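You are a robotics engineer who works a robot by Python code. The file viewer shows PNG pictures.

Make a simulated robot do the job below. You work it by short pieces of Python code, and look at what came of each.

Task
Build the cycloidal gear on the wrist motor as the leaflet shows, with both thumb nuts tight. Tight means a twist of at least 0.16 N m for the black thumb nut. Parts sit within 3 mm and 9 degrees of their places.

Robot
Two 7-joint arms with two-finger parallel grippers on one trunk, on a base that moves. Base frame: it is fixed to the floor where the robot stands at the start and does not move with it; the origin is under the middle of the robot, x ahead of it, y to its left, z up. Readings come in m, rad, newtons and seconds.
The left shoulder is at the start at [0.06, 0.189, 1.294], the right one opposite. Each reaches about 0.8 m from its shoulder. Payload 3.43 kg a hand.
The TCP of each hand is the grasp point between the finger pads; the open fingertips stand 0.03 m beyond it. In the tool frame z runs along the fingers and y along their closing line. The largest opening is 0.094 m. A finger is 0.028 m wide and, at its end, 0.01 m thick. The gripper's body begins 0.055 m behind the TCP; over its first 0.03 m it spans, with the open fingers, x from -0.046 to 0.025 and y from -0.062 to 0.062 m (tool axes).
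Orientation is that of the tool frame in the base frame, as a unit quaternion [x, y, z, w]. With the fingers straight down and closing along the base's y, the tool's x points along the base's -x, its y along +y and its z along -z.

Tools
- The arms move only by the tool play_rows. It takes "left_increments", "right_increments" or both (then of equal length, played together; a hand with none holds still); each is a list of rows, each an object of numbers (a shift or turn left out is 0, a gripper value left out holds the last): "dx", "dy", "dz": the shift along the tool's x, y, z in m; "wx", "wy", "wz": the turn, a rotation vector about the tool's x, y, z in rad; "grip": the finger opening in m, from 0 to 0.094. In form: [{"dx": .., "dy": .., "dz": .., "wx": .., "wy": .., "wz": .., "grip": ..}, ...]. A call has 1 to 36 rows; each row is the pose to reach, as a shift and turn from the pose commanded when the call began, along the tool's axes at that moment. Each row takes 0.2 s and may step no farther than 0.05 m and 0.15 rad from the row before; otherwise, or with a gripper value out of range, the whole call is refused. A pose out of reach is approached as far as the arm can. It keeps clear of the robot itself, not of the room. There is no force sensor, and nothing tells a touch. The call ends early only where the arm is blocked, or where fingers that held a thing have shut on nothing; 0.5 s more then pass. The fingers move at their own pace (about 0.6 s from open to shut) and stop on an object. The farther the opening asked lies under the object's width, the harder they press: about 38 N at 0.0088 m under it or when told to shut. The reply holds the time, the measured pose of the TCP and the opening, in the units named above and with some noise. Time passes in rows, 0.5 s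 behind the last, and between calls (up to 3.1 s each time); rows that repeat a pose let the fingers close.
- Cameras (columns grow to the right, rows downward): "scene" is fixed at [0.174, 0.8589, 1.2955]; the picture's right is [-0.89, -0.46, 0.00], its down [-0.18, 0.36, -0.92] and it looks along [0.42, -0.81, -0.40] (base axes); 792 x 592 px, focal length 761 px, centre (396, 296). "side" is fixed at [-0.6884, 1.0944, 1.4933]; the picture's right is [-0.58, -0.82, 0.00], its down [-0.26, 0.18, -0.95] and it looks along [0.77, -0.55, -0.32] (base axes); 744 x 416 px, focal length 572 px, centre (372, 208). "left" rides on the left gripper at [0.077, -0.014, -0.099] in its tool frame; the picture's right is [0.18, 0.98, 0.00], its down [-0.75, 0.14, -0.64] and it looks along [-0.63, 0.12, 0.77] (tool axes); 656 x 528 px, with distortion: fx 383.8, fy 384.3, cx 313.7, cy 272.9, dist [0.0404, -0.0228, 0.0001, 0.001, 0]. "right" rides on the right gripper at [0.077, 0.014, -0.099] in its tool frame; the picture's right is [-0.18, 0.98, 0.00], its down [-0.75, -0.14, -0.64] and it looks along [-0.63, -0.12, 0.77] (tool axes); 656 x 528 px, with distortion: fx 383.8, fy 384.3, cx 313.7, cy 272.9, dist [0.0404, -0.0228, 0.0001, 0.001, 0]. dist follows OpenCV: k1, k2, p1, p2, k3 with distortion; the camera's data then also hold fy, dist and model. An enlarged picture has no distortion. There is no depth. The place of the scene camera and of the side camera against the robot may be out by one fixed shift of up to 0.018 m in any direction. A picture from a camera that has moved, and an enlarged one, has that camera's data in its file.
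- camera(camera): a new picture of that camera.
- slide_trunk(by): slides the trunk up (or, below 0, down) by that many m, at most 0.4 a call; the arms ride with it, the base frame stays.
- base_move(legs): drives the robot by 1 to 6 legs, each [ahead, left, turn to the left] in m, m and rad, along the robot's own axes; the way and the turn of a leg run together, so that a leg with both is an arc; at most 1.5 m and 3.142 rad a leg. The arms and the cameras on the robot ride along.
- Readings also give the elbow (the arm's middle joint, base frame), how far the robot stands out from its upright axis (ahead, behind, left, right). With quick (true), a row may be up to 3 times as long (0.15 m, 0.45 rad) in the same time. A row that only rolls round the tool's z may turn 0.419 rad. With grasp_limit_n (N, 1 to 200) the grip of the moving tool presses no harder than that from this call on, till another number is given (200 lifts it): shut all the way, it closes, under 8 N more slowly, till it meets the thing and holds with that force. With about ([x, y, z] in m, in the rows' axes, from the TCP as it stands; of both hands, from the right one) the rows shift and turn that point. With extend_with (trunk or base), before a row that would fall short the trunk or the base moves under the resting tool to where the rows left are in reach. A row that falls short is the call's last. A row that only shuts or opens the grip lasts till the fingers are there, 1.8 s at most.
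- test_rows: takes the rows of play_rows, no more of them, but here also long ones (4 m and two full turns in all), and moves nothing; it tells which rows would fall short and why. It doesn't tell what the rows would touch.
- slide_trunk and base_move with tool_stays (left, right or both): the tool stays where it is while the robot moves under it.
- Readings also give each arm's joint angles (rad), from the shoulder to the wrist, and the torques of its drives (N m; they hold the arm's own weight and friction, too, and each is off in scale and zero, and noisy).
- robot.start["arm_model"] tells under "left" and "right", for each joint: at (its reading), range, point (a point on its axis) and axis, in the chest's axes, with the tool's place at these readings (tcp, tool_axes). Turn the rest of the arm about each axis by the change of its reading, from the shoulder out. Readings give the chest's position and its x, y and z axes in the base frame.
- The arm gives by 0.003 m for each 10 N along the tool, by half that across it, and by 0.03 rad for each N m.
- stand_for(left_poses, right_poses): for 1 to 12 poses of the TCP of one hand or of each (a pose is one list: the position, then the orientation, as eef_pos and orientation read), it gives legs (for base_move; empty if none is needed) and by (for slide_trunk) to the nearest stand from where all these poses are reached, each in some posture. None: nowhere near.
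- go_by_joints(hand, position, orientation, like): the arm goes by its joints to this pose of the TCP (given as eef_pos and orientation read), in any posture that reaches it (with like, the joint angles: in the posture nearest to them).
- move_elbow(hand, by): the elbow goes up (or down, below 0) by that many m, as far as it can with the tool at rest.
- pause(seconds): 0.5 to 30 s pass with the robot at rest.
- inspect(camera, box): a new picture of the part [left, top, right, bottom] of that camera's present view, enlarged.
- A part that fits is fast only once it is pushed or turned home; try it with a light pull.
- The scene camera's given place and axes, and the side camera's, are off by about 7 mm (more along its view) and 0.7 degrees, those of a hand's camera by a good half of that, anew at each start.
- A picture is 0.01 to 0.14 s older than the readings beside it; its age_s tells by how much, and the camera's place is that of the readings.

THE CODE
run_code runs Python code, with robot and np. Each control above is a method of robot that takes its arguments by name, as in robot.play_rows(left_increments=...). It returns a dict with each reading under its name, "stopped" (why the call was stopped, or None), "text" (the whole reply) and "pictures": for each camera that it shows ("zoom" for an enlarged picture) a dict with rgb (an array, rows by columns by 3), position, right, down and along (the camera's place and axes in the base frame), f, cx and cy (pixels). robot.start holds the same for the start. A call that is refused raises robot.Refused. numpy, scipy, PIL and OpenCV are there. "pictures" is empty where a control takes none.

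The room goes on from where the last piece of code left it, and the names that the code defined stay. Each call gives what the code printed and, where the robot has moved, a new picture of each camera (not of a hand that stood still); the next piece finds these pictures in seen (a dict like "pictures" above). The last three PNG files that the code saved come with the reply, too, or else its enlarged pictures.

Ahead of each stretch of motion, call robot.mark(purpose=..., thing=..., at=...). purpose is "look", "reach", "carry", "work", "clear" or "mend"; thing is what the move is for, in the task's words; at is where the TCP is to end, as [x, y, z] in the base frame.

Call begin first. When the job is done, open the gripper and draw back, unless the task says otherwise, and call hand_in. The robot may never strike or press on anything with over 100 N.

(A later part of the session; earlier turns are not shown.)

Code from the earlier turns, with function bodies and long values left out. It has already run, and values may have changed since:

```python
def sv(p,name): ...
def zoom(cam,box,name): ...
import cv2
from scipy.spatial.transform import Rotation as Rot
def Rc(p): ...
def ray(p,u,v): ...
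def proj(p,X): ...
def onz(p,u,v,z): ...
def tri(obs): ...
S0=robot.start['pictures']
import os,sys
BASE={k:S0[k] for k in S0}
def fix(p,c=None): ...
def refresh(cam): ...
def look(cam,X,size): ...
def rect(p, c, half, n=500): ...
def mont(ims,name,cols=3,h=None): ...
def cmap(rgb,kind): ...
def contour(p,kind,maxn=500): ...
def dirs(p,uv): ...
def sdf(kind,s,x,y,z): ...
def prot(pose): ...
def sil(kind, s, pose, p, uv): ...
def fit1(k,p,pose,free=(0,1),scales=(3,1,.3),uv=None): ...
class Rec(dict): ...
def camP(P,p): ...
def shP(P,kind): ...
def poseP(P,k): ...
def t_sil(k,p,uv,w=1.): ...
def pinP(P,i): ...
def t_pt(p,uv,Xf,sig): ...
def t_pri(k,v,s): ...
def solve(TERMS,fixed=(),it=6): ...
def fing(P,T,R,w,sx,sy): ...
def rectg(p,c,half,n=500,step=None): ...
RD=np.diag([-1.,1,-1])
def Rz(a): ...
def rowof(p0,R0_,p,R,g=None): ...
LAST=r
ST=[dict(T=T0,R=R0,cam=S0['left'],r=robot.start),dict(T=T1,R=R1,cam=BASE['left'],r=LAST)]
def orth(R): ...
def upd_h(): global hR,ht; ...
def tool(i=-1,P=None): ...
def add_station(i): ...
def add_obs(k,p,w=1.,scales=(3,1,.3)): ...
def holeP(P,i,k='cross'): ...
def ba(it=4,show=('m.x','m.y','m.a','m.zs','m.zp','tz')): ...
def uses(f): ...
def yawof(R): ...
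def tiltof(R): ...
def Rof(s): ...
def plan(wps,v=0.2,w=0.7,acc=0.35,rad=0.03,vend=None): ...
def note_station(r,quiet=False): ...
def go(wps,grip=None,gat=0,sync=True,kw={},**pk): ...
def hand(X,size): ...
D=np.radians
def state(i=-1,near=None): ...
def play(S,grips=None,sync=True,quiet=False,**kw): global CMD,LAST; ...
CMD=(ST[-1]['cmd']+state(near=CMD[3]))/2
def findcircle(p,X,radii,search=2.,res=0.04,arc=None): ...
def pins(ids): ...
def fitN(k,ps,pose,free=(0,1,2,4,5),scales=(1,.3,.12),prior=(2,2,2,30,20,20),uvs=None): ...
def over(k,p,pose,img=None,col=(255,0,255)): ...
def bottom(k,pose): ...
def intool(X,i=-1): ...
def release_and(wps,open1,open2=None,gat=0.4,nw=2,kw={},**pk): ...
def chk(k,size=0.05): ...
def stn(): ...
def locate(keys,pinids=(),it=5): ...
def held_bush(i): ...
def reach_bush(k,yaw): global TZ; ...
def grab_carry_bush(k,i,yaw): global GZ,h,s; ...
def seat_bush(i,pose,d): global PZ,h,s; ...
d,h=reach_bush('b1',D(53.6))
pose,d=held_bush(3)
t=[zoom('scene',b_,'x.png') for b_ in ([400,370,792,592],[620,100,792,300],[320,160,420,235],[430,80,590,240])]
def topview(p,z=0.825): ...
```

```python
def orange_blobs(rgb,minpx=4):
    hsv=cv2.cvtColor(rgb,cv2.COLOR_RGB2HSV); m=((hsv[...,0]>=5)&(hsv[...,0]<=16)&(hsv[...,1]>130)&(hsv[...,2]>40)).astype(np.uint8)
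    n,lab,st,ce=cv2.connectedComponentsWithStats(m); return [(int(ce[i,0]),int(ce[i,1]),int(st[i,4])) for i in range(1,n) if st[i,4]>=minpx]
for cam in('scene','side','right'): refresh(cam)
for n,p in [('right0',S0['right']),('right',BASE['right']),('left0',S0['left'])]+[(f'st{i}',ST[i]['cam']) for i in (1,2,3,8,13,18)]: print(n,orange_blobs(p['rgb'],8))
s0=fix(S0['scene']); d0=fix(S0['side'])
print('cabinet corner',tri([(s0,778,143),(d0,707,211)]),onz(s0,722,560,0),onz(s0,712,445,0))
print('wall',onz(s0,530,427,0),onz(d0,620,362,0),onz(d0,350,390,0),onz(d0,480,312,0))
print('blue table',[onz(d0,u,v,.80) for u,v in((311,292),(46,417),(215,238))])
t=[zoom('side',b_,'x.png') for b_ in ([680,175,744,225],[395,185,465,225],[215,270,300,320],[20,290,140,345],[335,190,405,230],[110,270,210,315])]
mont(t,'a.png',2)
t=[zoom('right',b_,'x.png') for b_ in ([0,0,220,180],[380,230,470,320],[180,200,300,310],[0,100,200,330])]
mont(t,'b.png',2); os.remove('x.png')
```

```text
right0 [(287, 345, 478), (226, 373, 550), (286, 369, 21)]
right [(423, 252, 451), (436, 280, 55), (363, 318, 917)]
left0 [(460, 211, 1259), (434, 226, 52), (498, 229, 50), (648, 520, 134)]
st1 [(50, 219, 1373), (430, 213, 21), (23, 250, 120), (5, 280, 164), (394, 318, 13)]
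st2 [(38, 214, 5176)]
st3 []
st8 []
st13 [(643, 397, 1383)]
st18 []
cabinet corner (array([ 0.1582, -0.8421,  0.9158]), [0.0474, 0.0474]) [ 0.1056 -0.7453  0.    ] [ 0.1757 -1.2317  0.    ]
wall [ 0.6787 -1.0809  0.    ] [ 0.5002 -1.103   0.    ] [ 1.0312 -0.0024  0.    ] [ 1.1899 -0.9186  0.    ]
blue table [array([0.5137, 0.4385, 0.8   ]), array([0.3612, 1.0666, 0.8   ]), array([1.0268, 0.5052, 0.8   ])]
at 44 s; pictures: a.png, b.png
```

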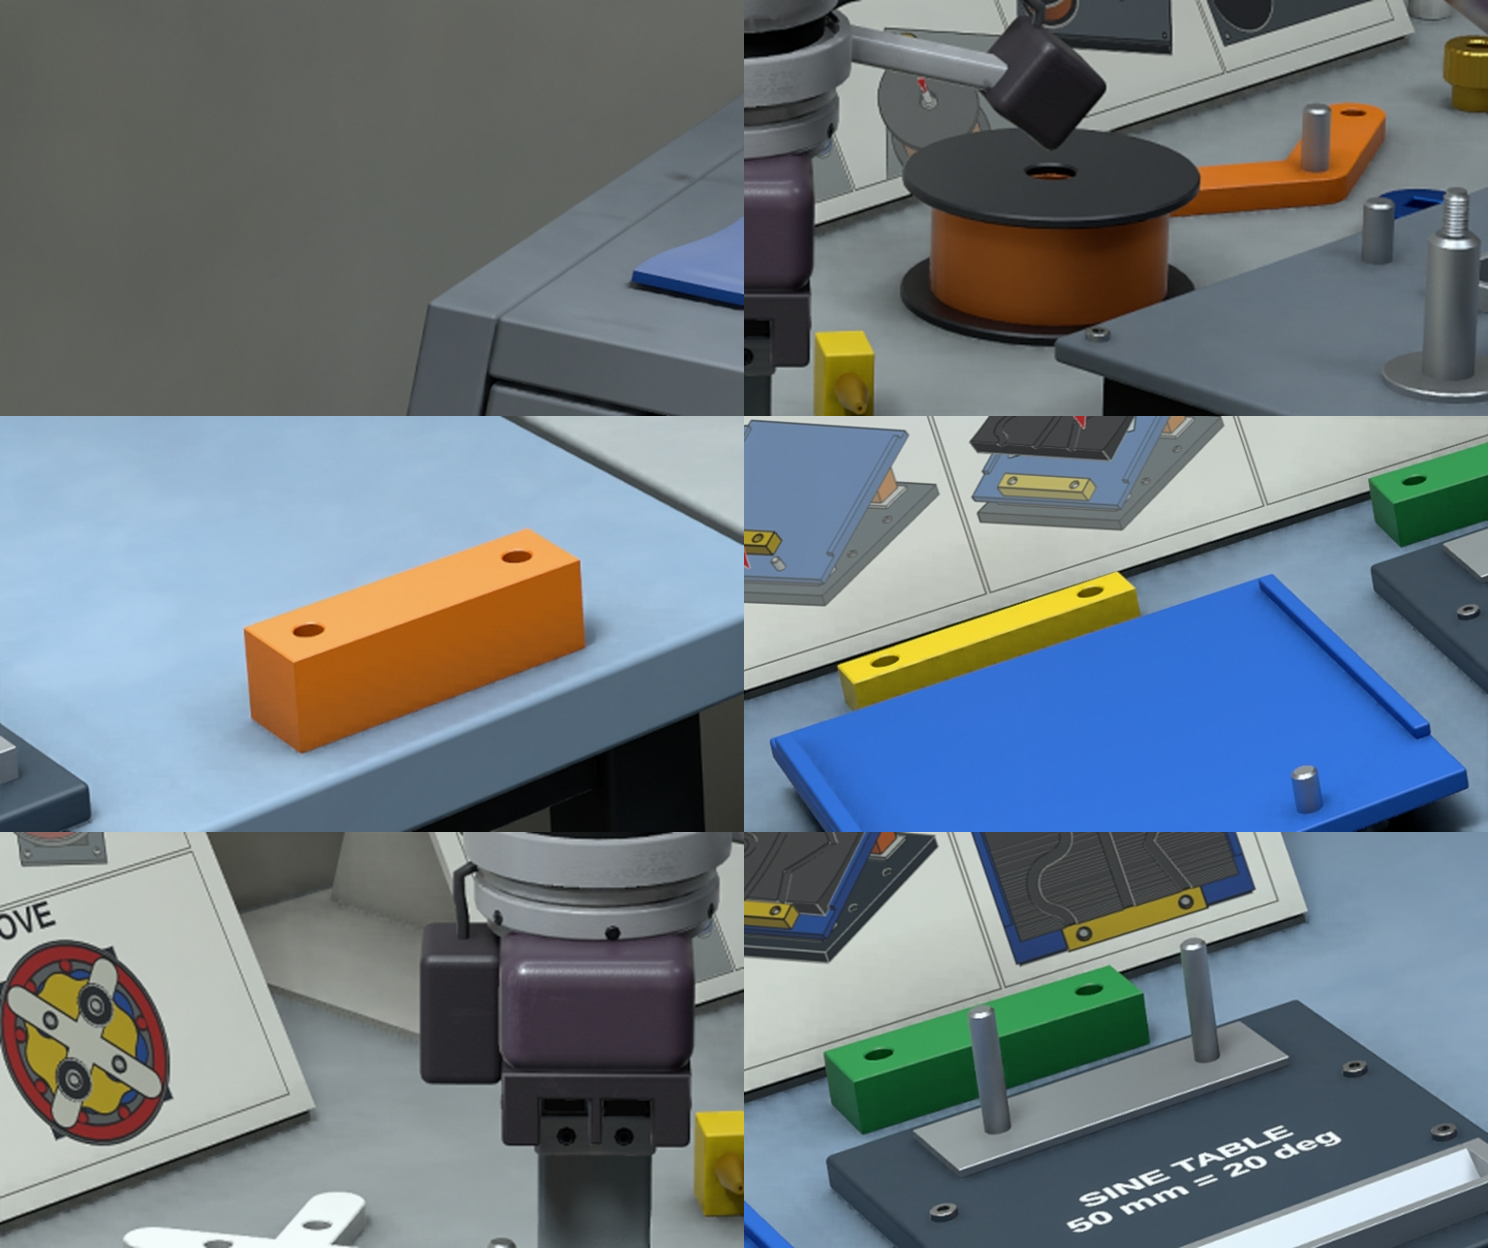

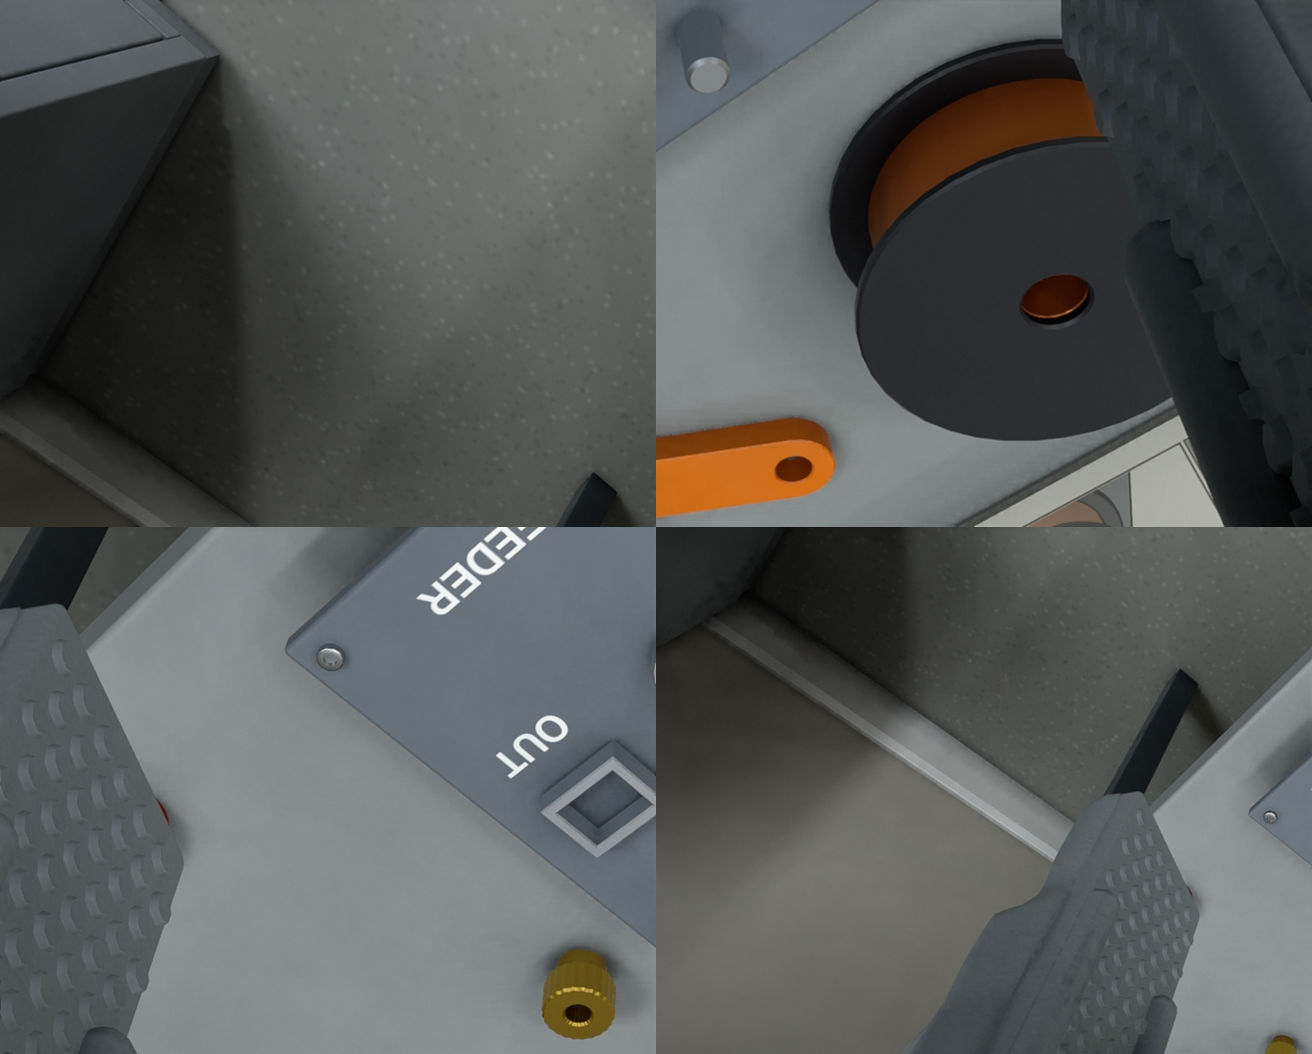

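```python
from scipy.spatial.transform import Slerp
rp=np.mean([s_['r']['right_eef_pos'] for s_ in ST[-2:]],0); rR=Rot.from_quat(LAST['right_orientation']).as_matrix(); print(rp,yawof(rR))
shR=np.array([0.160,-0.22]); a0=np.arctan2(*(rp[:2]-shR)[::-1]); r0=np.linalg.norm(rp[:2]-shR)
n=18; RS=[]
for i in range(1,n+1):
    t=i/n; u=t*t*(3-2*t); a_=a0+(D(-95)-a0)*u; r_=r0+(0.36-r0)*u
    RS.append((np.r_[shR+r_*np.array([np.cos(a_),np.sin(a_)]),rp[2]+(1.27-rp[2])*u],Rz(yawof(rR)+(D(-105)-yawof(rR))*u)@Rot.from_rotvec([0,-D(28)*u,0]).as_matrix()@RD))
rrows=[rowof(rp,rR,p,R) for p,R in RS]
print(robot.test_rows(right_increments=rrows)['text'])
robot.mark(purpose='clear',thing='brass bush',at=[CMD[0],CMD[1],1.03])
g=CMD.copy(); g[2]=1.03
S=plan([g],v=0.18,acc=0.25); play([CMD.copy()]+list(S),{0:0.036})
robot.mark(purpose='look',thing='orange cam',at=list(RS[-1][0]))
r=robot.play_rows(right_increments=rrows); print(r['text']); LAST=r
```

```text
[ 0.4355 -0.1451  1.1966] -0.4069549877672003
every row is in reach
st22 t=46.0 at [ 506.4  183.4 1031. ] yaw 53.48 err [-1.   0.6  1.  -1.7 -1.2 -2.1] eef-cam [0.2 0.9 0.3] w 0.0358 
   q [0.67, 0.278, 0.682, 2.262, -0.023, -0.082, 0.691] tau [-0.76, -7.7, -6.04, -0.25, 0.13, 0.11, -0.29] chest z 1.2937
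Traceback (most recent call last):
  File "code36", line 15, in <module>
    r=robot.play_rows(right_increments=rrows); print(r['text']); LAST=r
Refused: row 9 steps farther than a row can; nothing moved
at 46 s; pictures: scene, left, side
```

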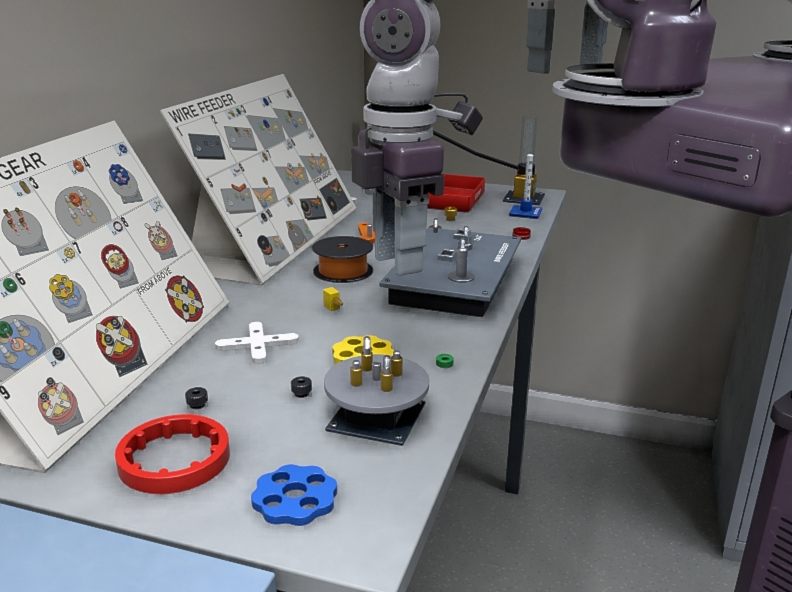

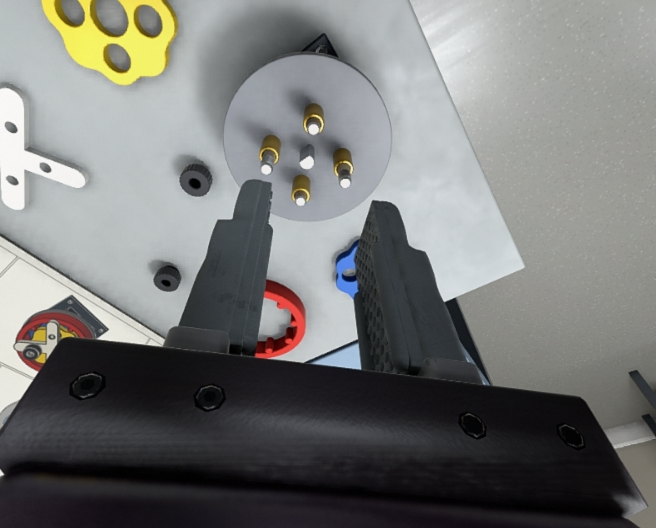

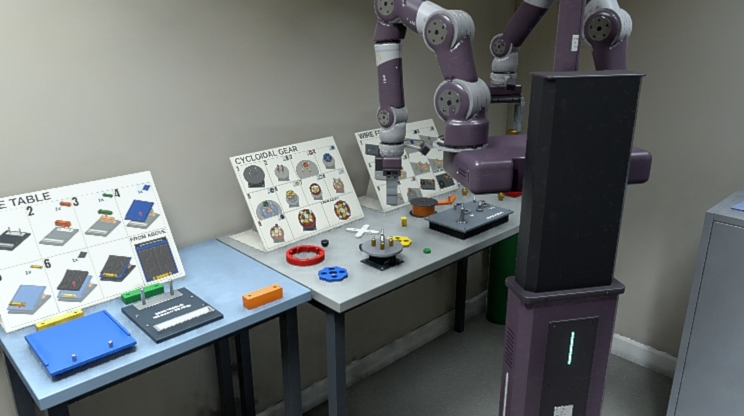

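```python
v=locate(['yellow','ring','blue'],[0,1,2,3,4])
n=21; RS=[]
for i in range(1,n+1):
    t=i/n; u=t*t*(3-2*t); a_=a0+(D(-95)-a0)*u; r_=r0+(0.36-r0)*u
    RS.append((np.r_[shR+r_*np.array([np.cos(a_),np.sin(a_)]),rp[2]+(1.27-rp[2])*u],Rz(yawof(rR)+(D(-105)-yawof(rR))*u)@Rot.from_rotvec([0,-D(28)*u,0]).as_matrix()@RD))
rrows=[rowof(rp,rR,p,R) for p,R in RS]
sv(zoom('left',[520,300,656,480],'a.png'),'a.png'); q=fix(BASE['left']); print(onz(q,633,373,0),onz(q,630,435,0))
robot.mark(purpose='look',thing='orange cam',at=list(RS[-1][0]))
r=robot.play_rows(right_increments=rrows); print(r['text']); LAST=r
```

```text
yellow left [-0.7 -0.9  0.   0.5] 1782 0.04
ring left [-0.8 -0.6  0.   2.8] 968 0.08
blue left [-0.8 -0.6  0.  -0. ] 548 0.06
pin 0 [ 6.92 -0.58 -0.74  3.  ]
pin 1 [ 6.58 -0.66 -0.74  3.  ]
pin 2 [ 6.69 -0.68 -0.64  3.  ]
pin 3 [ 7.33 -0.7  -0.82  3.  ]
pin 4 [ 7.14 -0.68 -0.66  4.5 ]
cost 522.8 m.x=522.91(0.28) m.y=202.84(0.27) m.a=-635.12(1.34) m.zs=909.76(0.35) m.zp=897.87(0.36) m.zc=889.25(0.37) tz=819.59(0.35) b1.x=433.18(0.33) b1.y=389.80(0.31) b2.x=457.59(0.31) b2.y=321.11(0.29) b3.x=492.98(0.31) b3.y=279.66(0.29)
left [ 0.1226 -3.155   0.2088  4.7233 -2.3862  0.6823] scene [-1.7768 -1.6716 14.9223 -3.0047 14.1353 -0.5749]
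station [-0.14  0.5   0.82 -0.26 -0.85 -0.28] [-0.21  0.47  0.25]
[-0.2033  2.1643  0.    ] [-0.2033  2.8086  0.    ]
t: 50.6
left_eef_pos: [0.5066, 0.1831, 1.0324]
left_orientation: [-0.45, 0.893, -0.001, 0.0]
left_gripper_width: 0.0358
left_joint angles: [0.67, 0.279, 0.682, 2.26, -0.023, -0.082, 0.691]
left_joint torques: [-0.7, -8.19, -5.88, 0.14, 0.04, 0.0, -0.28]
left_elbow: [0.4937, 0.1778, 1.5074]
right_eef_pos: [0.1273, -0.5776, 1.2699]
right_orientation: [0.77, 0.591, -0.193, 0.147]
right_gripper_width: 0.0939
right_joint angles: [1.182, -0.037, 0.134, 2.213, -0.321, 0.374, 0.517]
right_joint torques: [-0.14, -6.77, -7.1, -5.27, -0.19, -0.38, -0.03]
right_elbow: [0.1545, -0.2601, 1.6045]
right joints allow a turn about the tool's z of: [2.443, -3.491]
trunk travel left (down, up): [-0.866, 0.124]
robot x, y, heading: [0.1747, -0.0221, -0.402]
stands out: [0.296, 0.257, 0.387, 0.565]
chest position: [0.1767, -0.0209, 1.2941]
chest axes: [[0.9186, -0.3951, -0.0003], [0.3951, 0.9186, 0.0001], [0.0002, -0.0002, 1.0]]
at 51 s; pictures: scene, right, side, a.png
```

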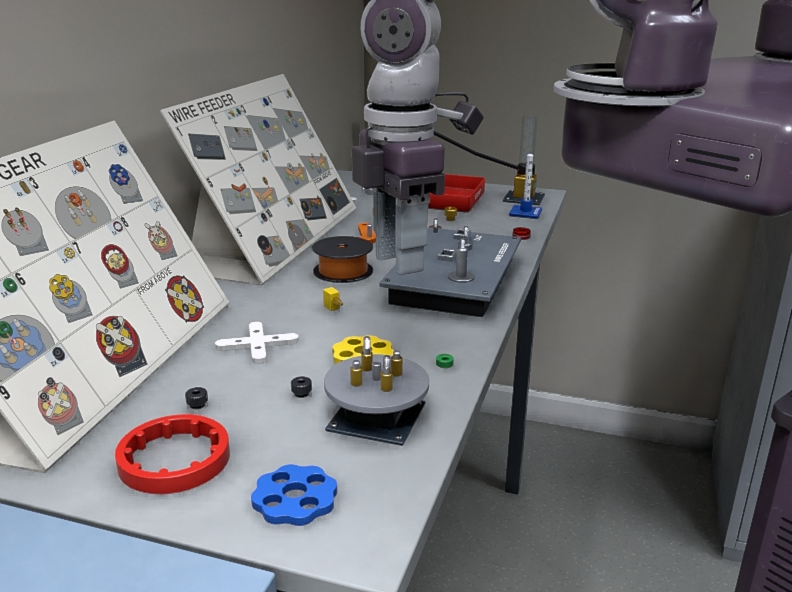

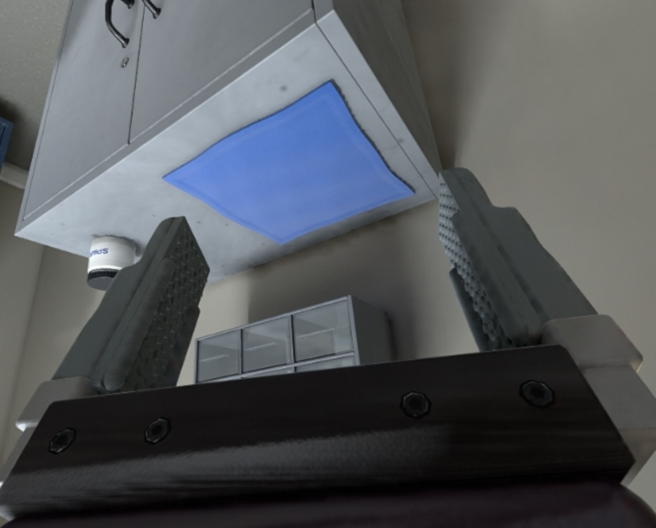

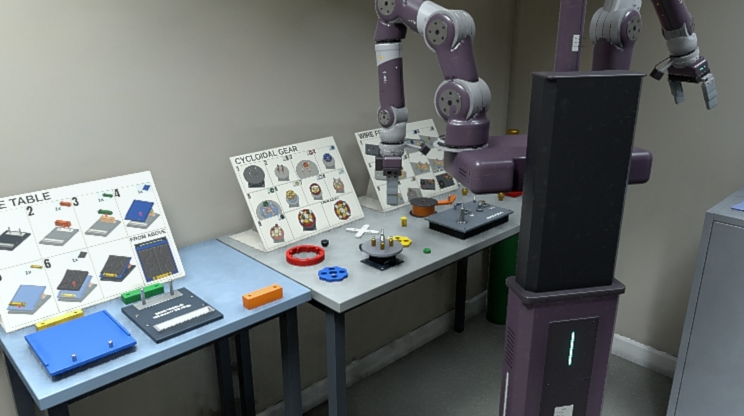

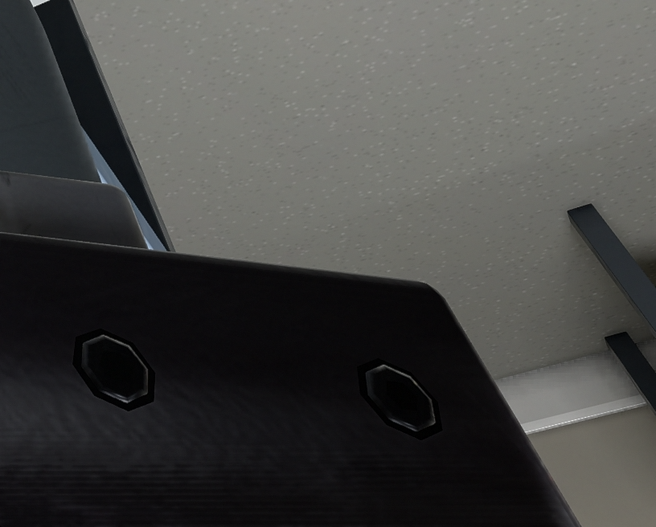

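```python
refresh('right'); RCMD=RS[-1]
t=[zoom('right',b_,'x.png') for b_ in ([0,130,230,300],[150,10,450,280],[180,280,400,390],[0,60,120,200])]
mont([x['rgb'][::-1,::-1] for x in t],'b.png',2); os.remove('x.png')
def st6(p,yaw,pitch): 
    v=Rz(yaw)@np.array([0,-pitch,0]); return np.r_[p,yaw,v[0],v[1]]
S=plan([st6([0.50,0.42,1.25],D(75),D(25)),st6([0.30,0.62,1.42],D(102),D(52))],v=0.22,w=0.6,acc=0.3,rad=0.3)
rows=[rowof(CMD[:3],Rof(CMD),s_[:3],Rof(s_)) for s_ in S]; tr=robot.test_rows(left_increments=rows)['text']; print(len(S),tr)
if tr.startswith('every row'):
    robot.mark(purpose='look',thing='orange cam',at=list(S[-1][:3]))
    play(S,sync=False)
```

```text
19 every row is in reach
st23 t=55.7 at [ 299.7  619.8 1417.7] yaw 101.82 err [-0.3 -0.2 -2.3 -3.1  0.1 -1.4] eef-cam [-0.1  0.8  0.5] w 0.0358 
   q [1.89, 0.182, -0.157, 1.89, 2.527, -0.408, -2.386] tau [-0.98, -8.74, -7.39, -5.65, -0.2, 0.69, -0.22] chest z 1.2897
at 56 s; pictures: scene, left, side, b.png
```

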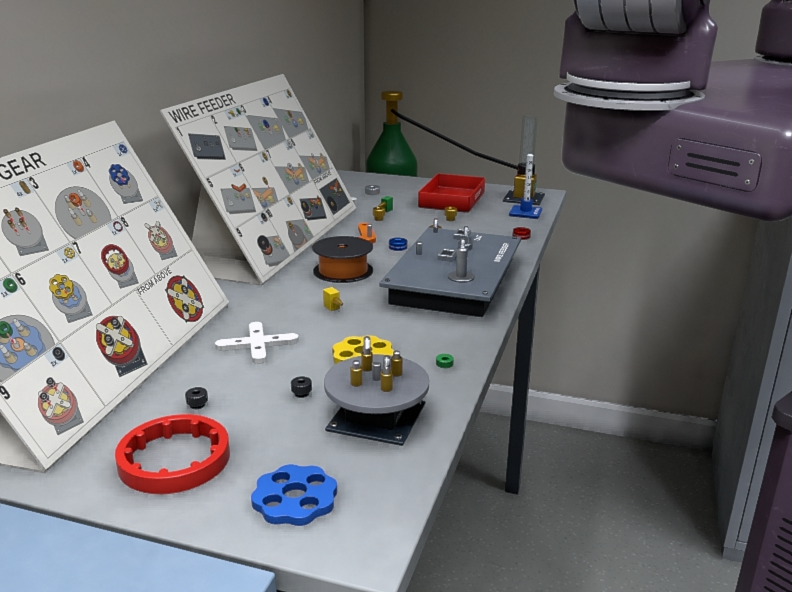

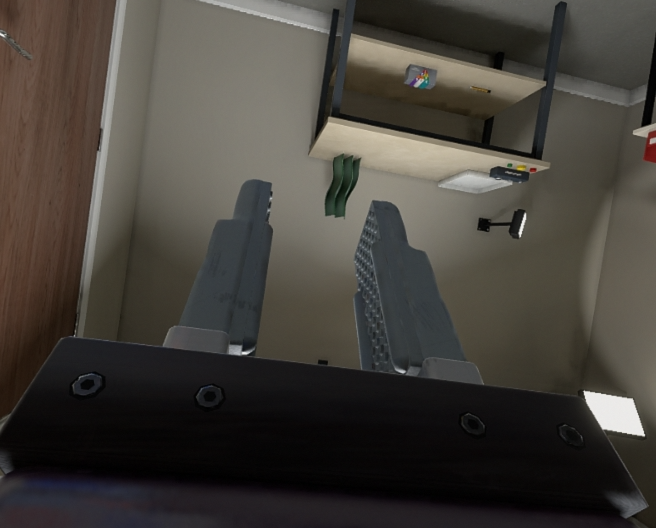

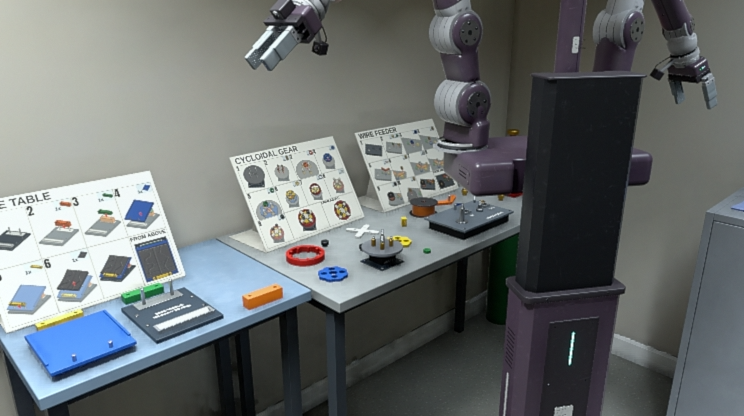

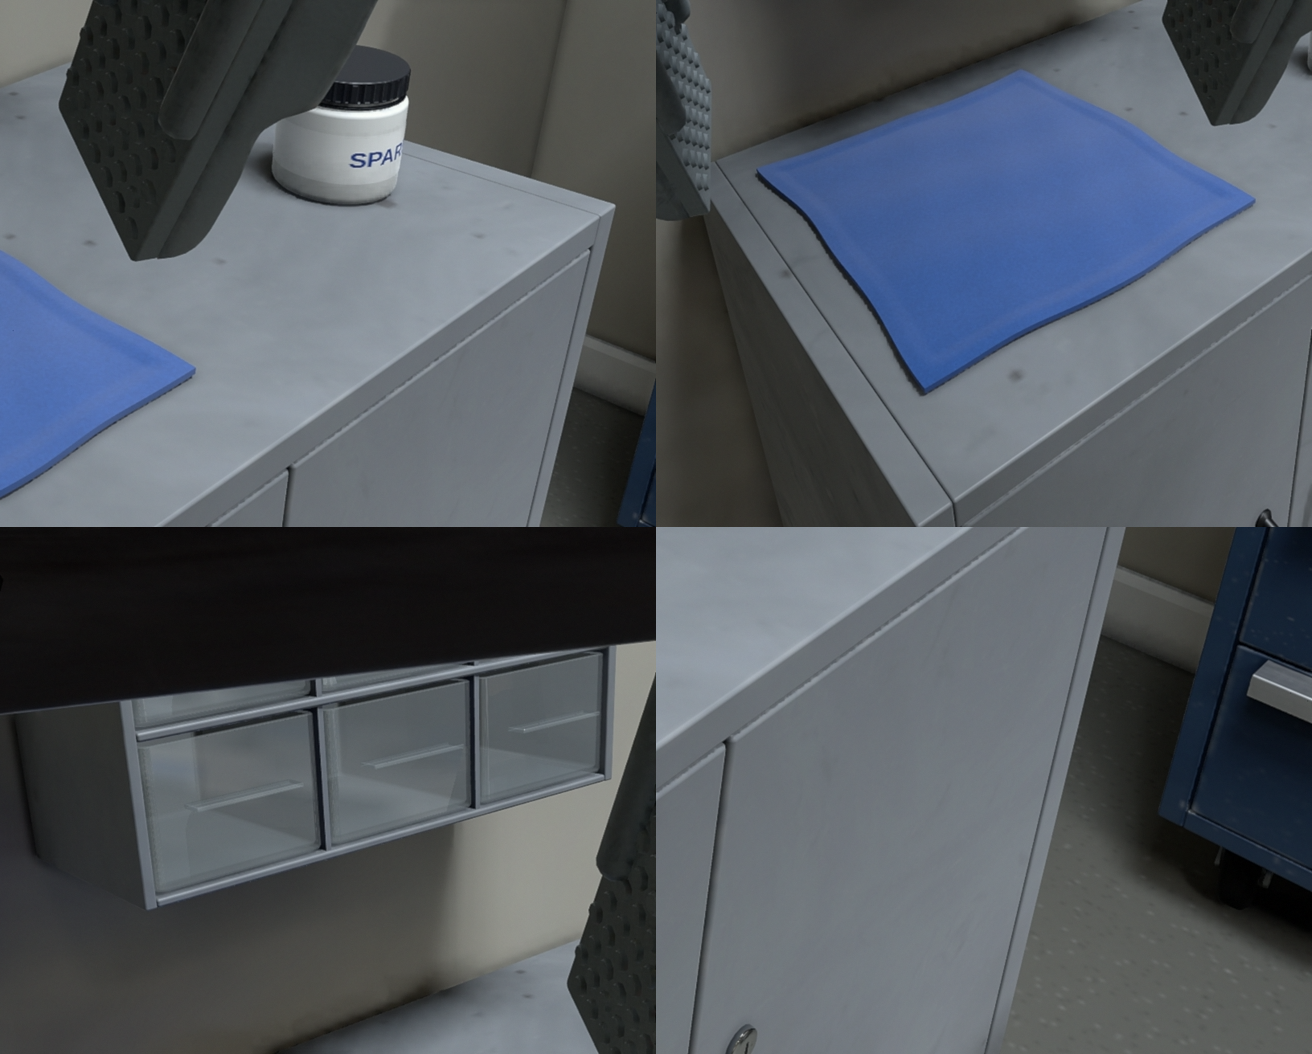

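```python
t=[zoom('left',b_,'x.png') for b_ in ([430,140,560,215],[385,50,505,120],[300,105,440,225],[600,100,656,180],[480,145,555,200],[300,10,570,200])]
mont([x['rgb'][::-1,::-1] for x in t],'a.png',3); os.remove('x.png'); FAR=t
q=fix(BASE['left']); print(onz(q,563,3,0),onz(q,630,90,0),onz(q,634,131,0.8),onz(q,550,164,0.85),onz(q,328,120,.85))
```

```text
[-1.2104  1.9906  0.    ] [-2.2341  2.3415 -0.    ] [-1.0605  1.466   0.8   ] [-1.0588  1.7777  0.85  ] [-0.1103  1.9419  0.85  ]
at 56 s; pictures: a.png
```

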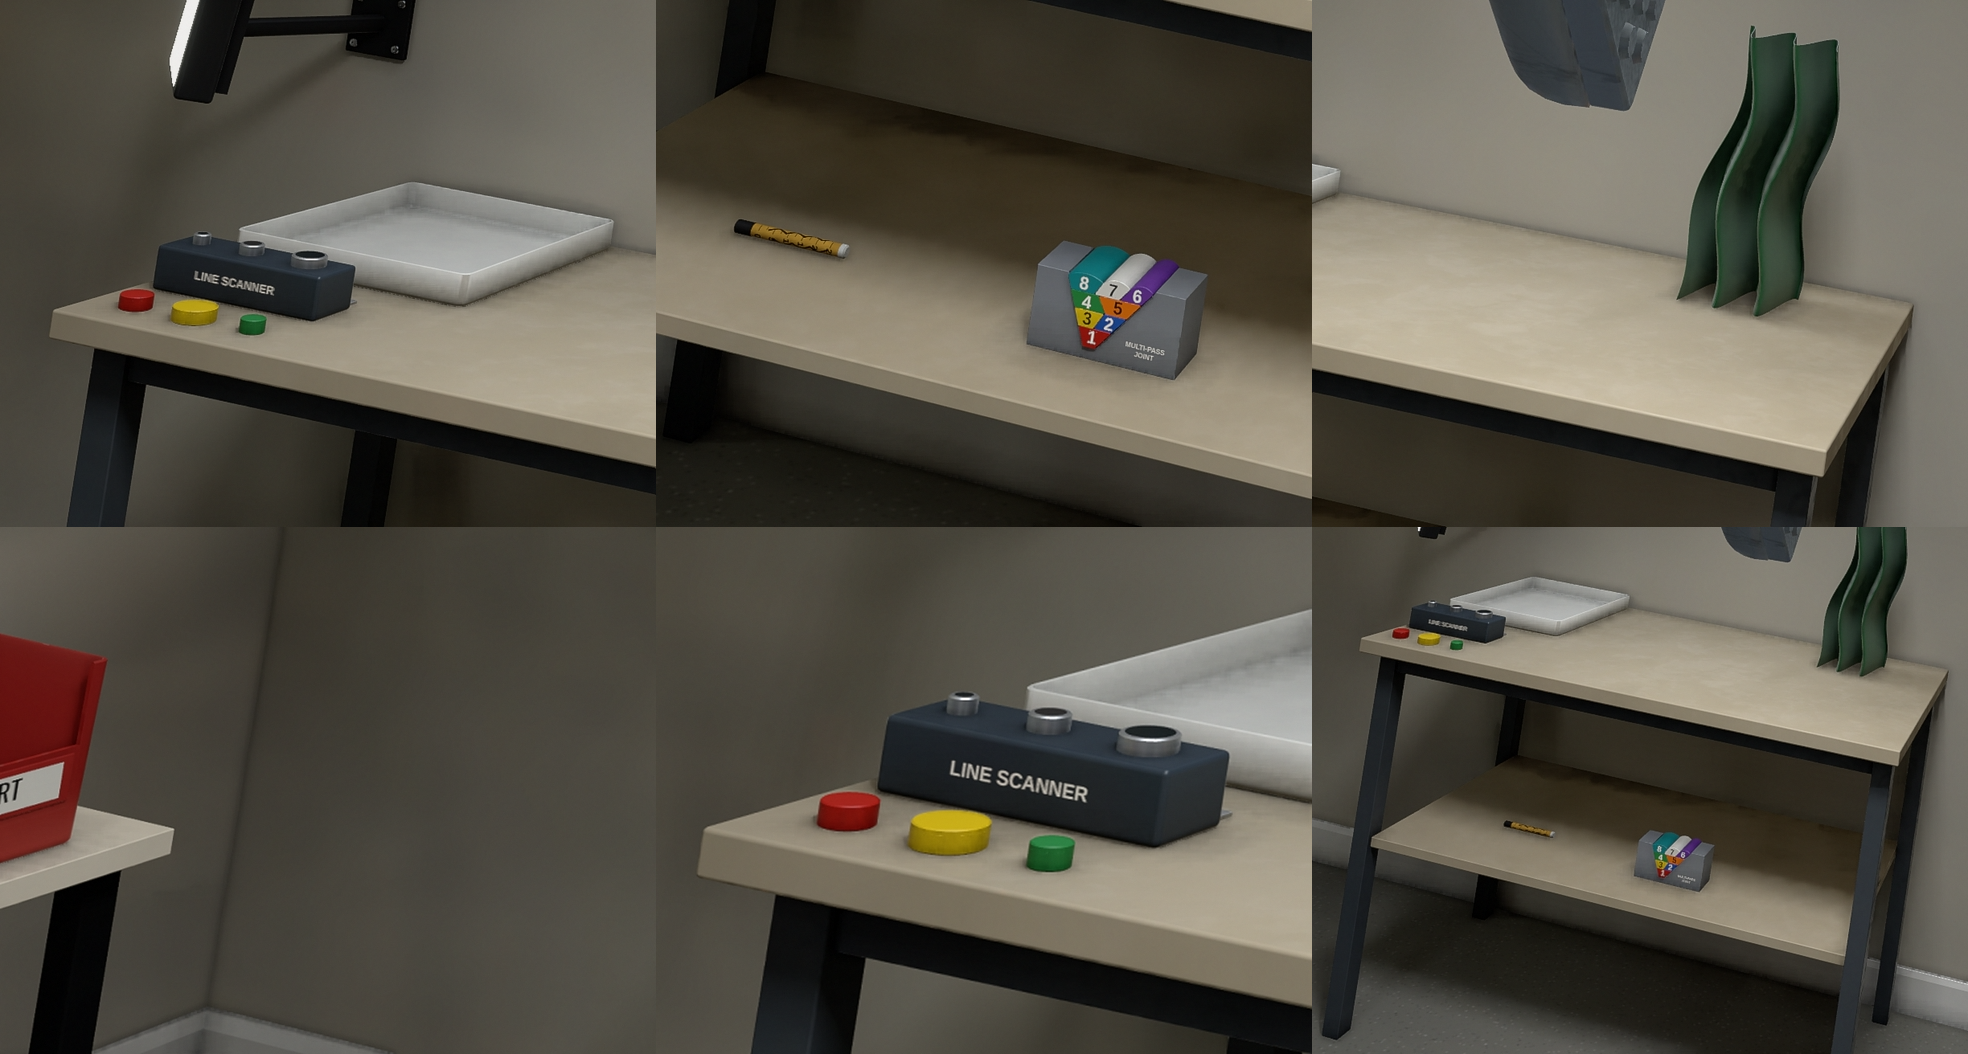

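```python
def rpath(A,B,n):
    out=[]
    for i in range(1,n+1):
        t=i/n; u=t*t*(3-2*t); a_,r_,z_,y_,p_=np.array(A)+(np.array(B)-np.array(A))*u
        out.append((np.r_[shR+r_*np.array([np.cos(D(a_)),np.sin(D(a_))]),z_],Rz(D(y_))@Rot.from_rotvec([0,-D(p_),0]).as_matrix()@RD))
    return out
RA=[-95,0.36,1.27,-105,28]; RB=[-150,0.46,1.42,-158,52]
RS=rpath(RA,RB,15); rrows=[rowof(*RCMD,p,R) for p,R in RS]
tr=robot.test_rows(right_increments=rrows)['text']; print(tr)
if tr.startswith('every row'):
    robot.mark(purpose='look',thing='orange cam',at=list(RS[-1][0]))
    r=robot.play_rows(right_increments=rrows); print(r['text']); LAST=r; RCMD=RS[-1]
```

```text
every row is in reach
t: 59.8
left_eef_pos: [0.2991, 0.6209, 1.4182]
left_orientation: [0.697, -0.567, -0.341, -0.276]
left_gripper_width: 0.0358
left_joint angles: [1.89, 0.182, -0.157, 1.892, 2.527, -0.408, -2.384]
left_joint torques: [-0.66, -9.13, -7.63, -5.43, -0.17, 0.69, -0.27]
left_elbow: [0.3126, 0.1976, 1.6044]
right_eef_pos: [-0.2389, -0.4525, 1.4199]
right_orientation: [0.883, 0.173, -0.428, 0.086]
right_gripper_width: 0.0939
right_joint angles: [2.117, 0.049, -0.094, 1.969, -0.515, 0.37, 0.63]
right_joint torques: [-0.19, -7.93, -7.55, -6.22, -0.25, -0.69, -0.06]
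right_elbow: [0.1275, -0.2378, 1.6075]
right joints allow a turn about the tool's z of: [2.269, -3.665]
trunk travel left (down, up): [-0.863, 0.127]
robot x, y, heading: [0.1747, -0.0221, -0.402]
stands out: [0.262, 0.274, 0.68, 0.624]
chest position: [0.1753, -0.0202, 1.291]
chest axes: [[0.9186, -0.3951, 0.0012], [0.3951, 0.9186, -0.0002], [-0.001, 0.0007, 1.0]]
at 60 s; pictures: scene, right, side
```

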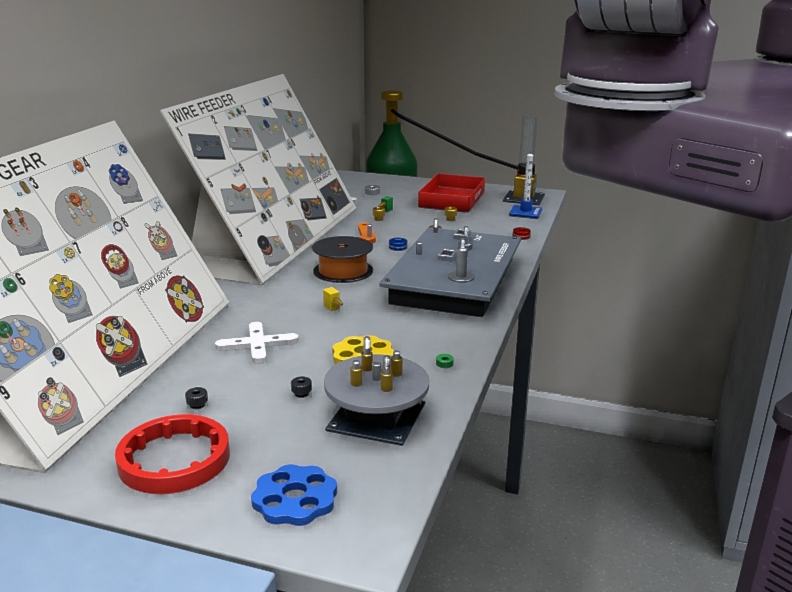

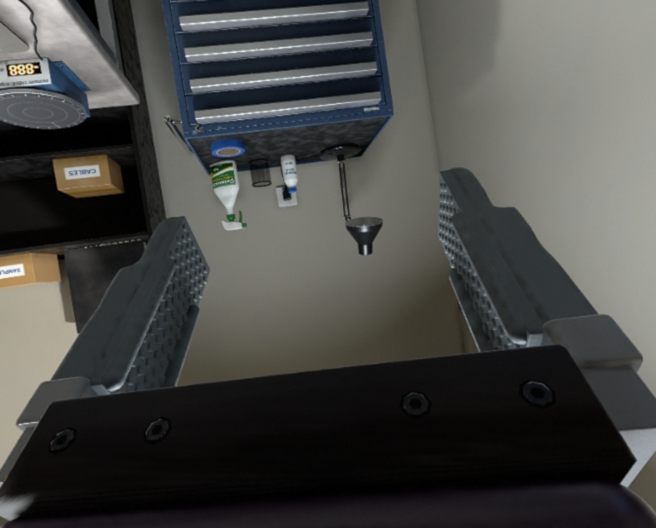

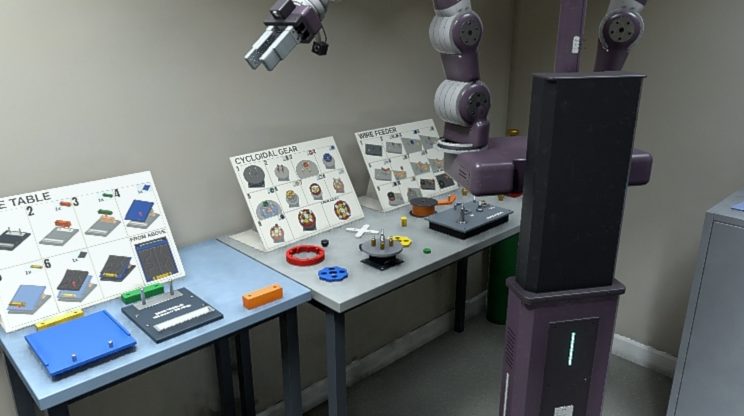

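```python
refresh('right')
t=[zoom('right',b_,'x.png') for b_ in ([160,90,400,260],[0,0,150,140],[0,130,170,300],[190,120,310,200],[290,110,400,180],[150,0,410,140])]
mont([x['rgb'][::-1,::-1] for x in t],'a.png',3); os.remove('x.png')
q=fix(BASE['right']); print(q['position'],q['along'],onz(q,138,102,.8),onz(q,0,20,.8),onz(q,0,120,.8),onz(q,190,140,.95),onz(q,392,118,.95))
for u,v_ in((0,100),(656,100)): o,d_=ray(q,u,v_); print(np.degrees(np.arctan2(d_[1],d_[0])))
```

```text
[-0.1151 -0.4223  1.4163] [-0.9662 -0.2568  0.022 ] [-1.4924 -0.2827  0.8   ] [-1.0823 -0.0774  0.8   ] [-1.592   0.1506  0.8   ] [-1.4441 -0.4263  0.95  ] [-1.3488 -1.1166  0.95  ]
159.11536092173543
-122.36026433495994
at 60 s; pictures: a.png
```

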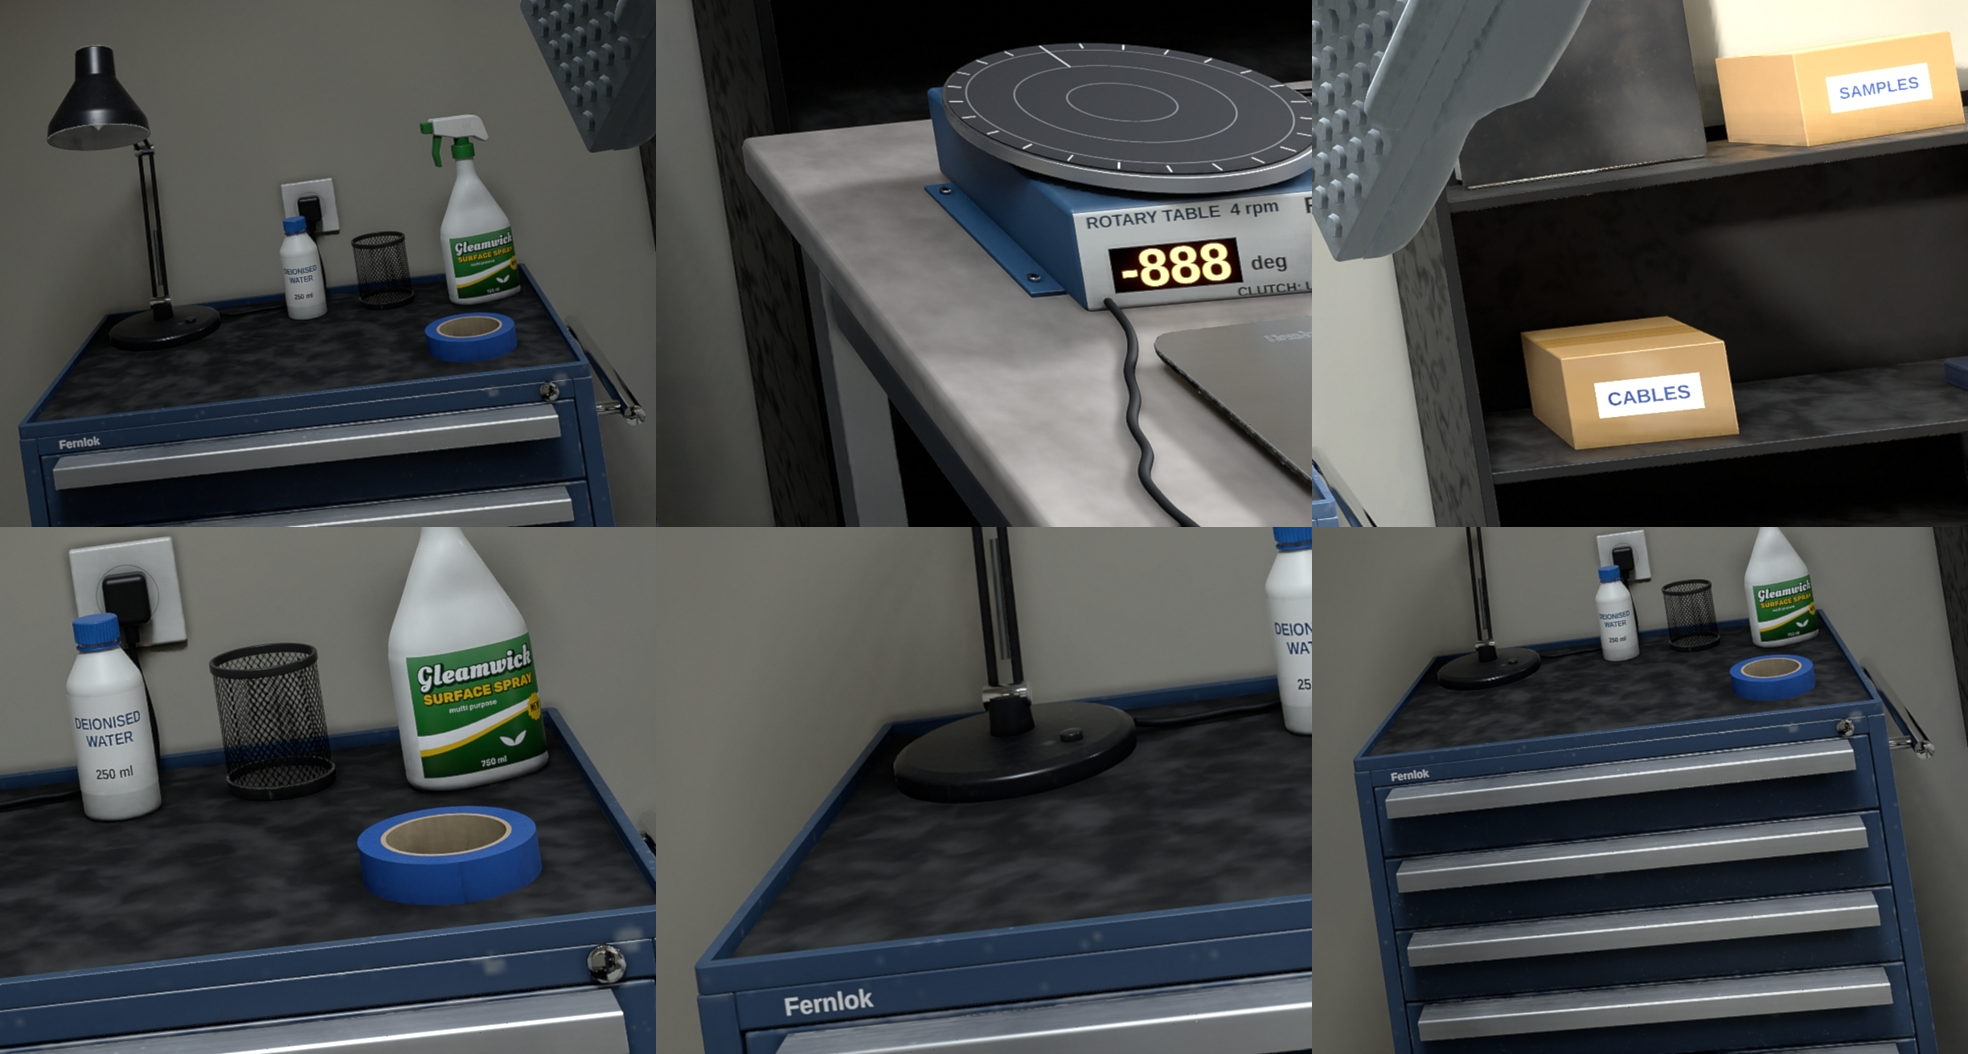

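```python
def lpath(A,B,n):
    out=[]
    for i in range(1,n+1):
        t=i/n; u=t*t*(3-2*t); x,y,z,y_,p_=np.array(A)+(np.array(B)-np.array(A))*u   # wrist point
        s_=st6([0,0,0],D(y_),D(p_)); s_[:3]=np.array([x,y,z])+Rof(s_)[:,2]*0.205; out.append(s_)
    return out
Wp=CMD[:3]-Rof(CMD)[:,2]*0.205; print(Wp)
LA=[*Wp,102,52]; LB=[Wp[0]-0.02,Wp[1],Wp[2],168,46]
S=lpath(LA,LB,13)
rows=[rowof(CMD[:3],Rof(CMD),s_[:3],Rof(s_)) for s_ in S]; tr=robot.test_rows(left_increments=rows)['text']; print(len(S),tr)
if tr.startswith('every row'):
    robot.mark(purpose='look',thing='orange cam',at=list(S[-1][:3]))
    play(S,sync=False)
```

```text
[0.3336 0.462  1.5462]
13 every row is in reach
st24 t=62.9 at [ 168.8  490.6 1402. ] yaw 167.74 err [-0.5 -2.1 -1.8 -4.5  1.5  0.5] eef-cam [-0.7  0.3  1.1] w 0.0358 
   q [1.951, 0.155, -0.117, 1.881, 2.279, -1.201, -1.438] tau [-0.69, -7.9, -7.31, -4.99, -0.66, -0.16, -0.31] chest z 1.291
at 63 s; pictures: scene, left, side
```

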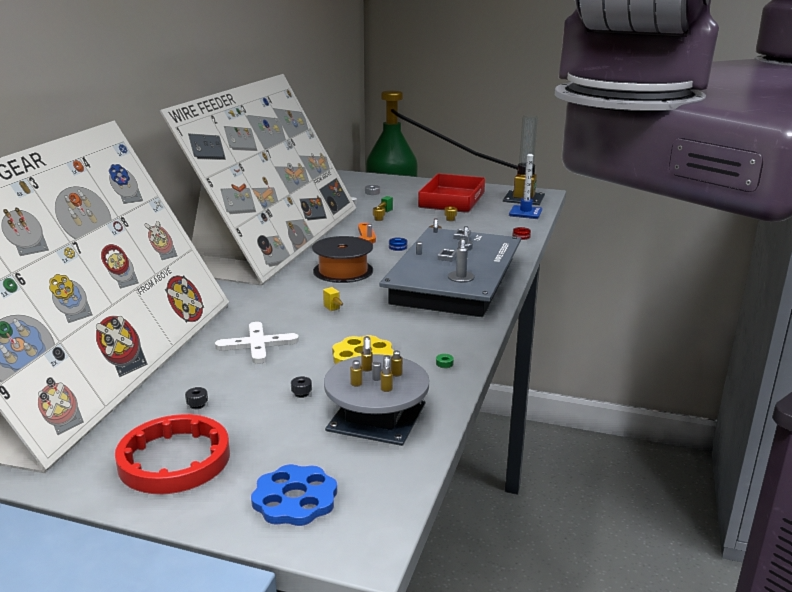

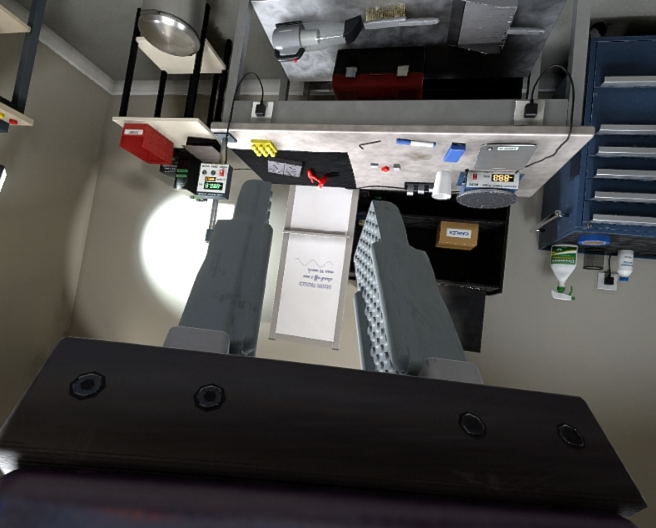

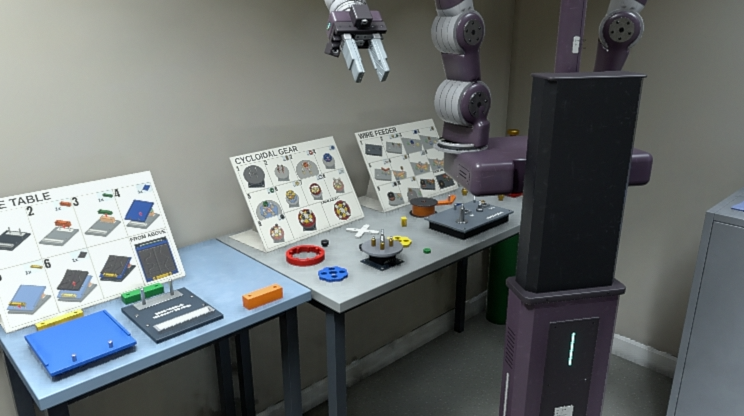

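```python
t=[zoom('left',b_,'x.png') for b_ in ([460,115,600,215],[345,120,470,210],[235,115,360,205],[105,105,245,205],[250,0,420,110],[400,0,570,110])]
mont([x['rgb'][::-1,::-1] for x in t],'a.png',3); os.remove('x.png')
print([orange_blobs(x['rgb'],10) for x in t])
```

```text
[[(207, 311, 14), (169, 315, 37), (194, 316, 42), (220, 317, 38), (181, 325, 65), (206, 324, 54), (230, 324, 11), (168, 327, 26), (193, 329, 37), (219, 330, 24)], [], [], [(312, 279, 15)], [], []]
at 63 s; pictures: a.png
```

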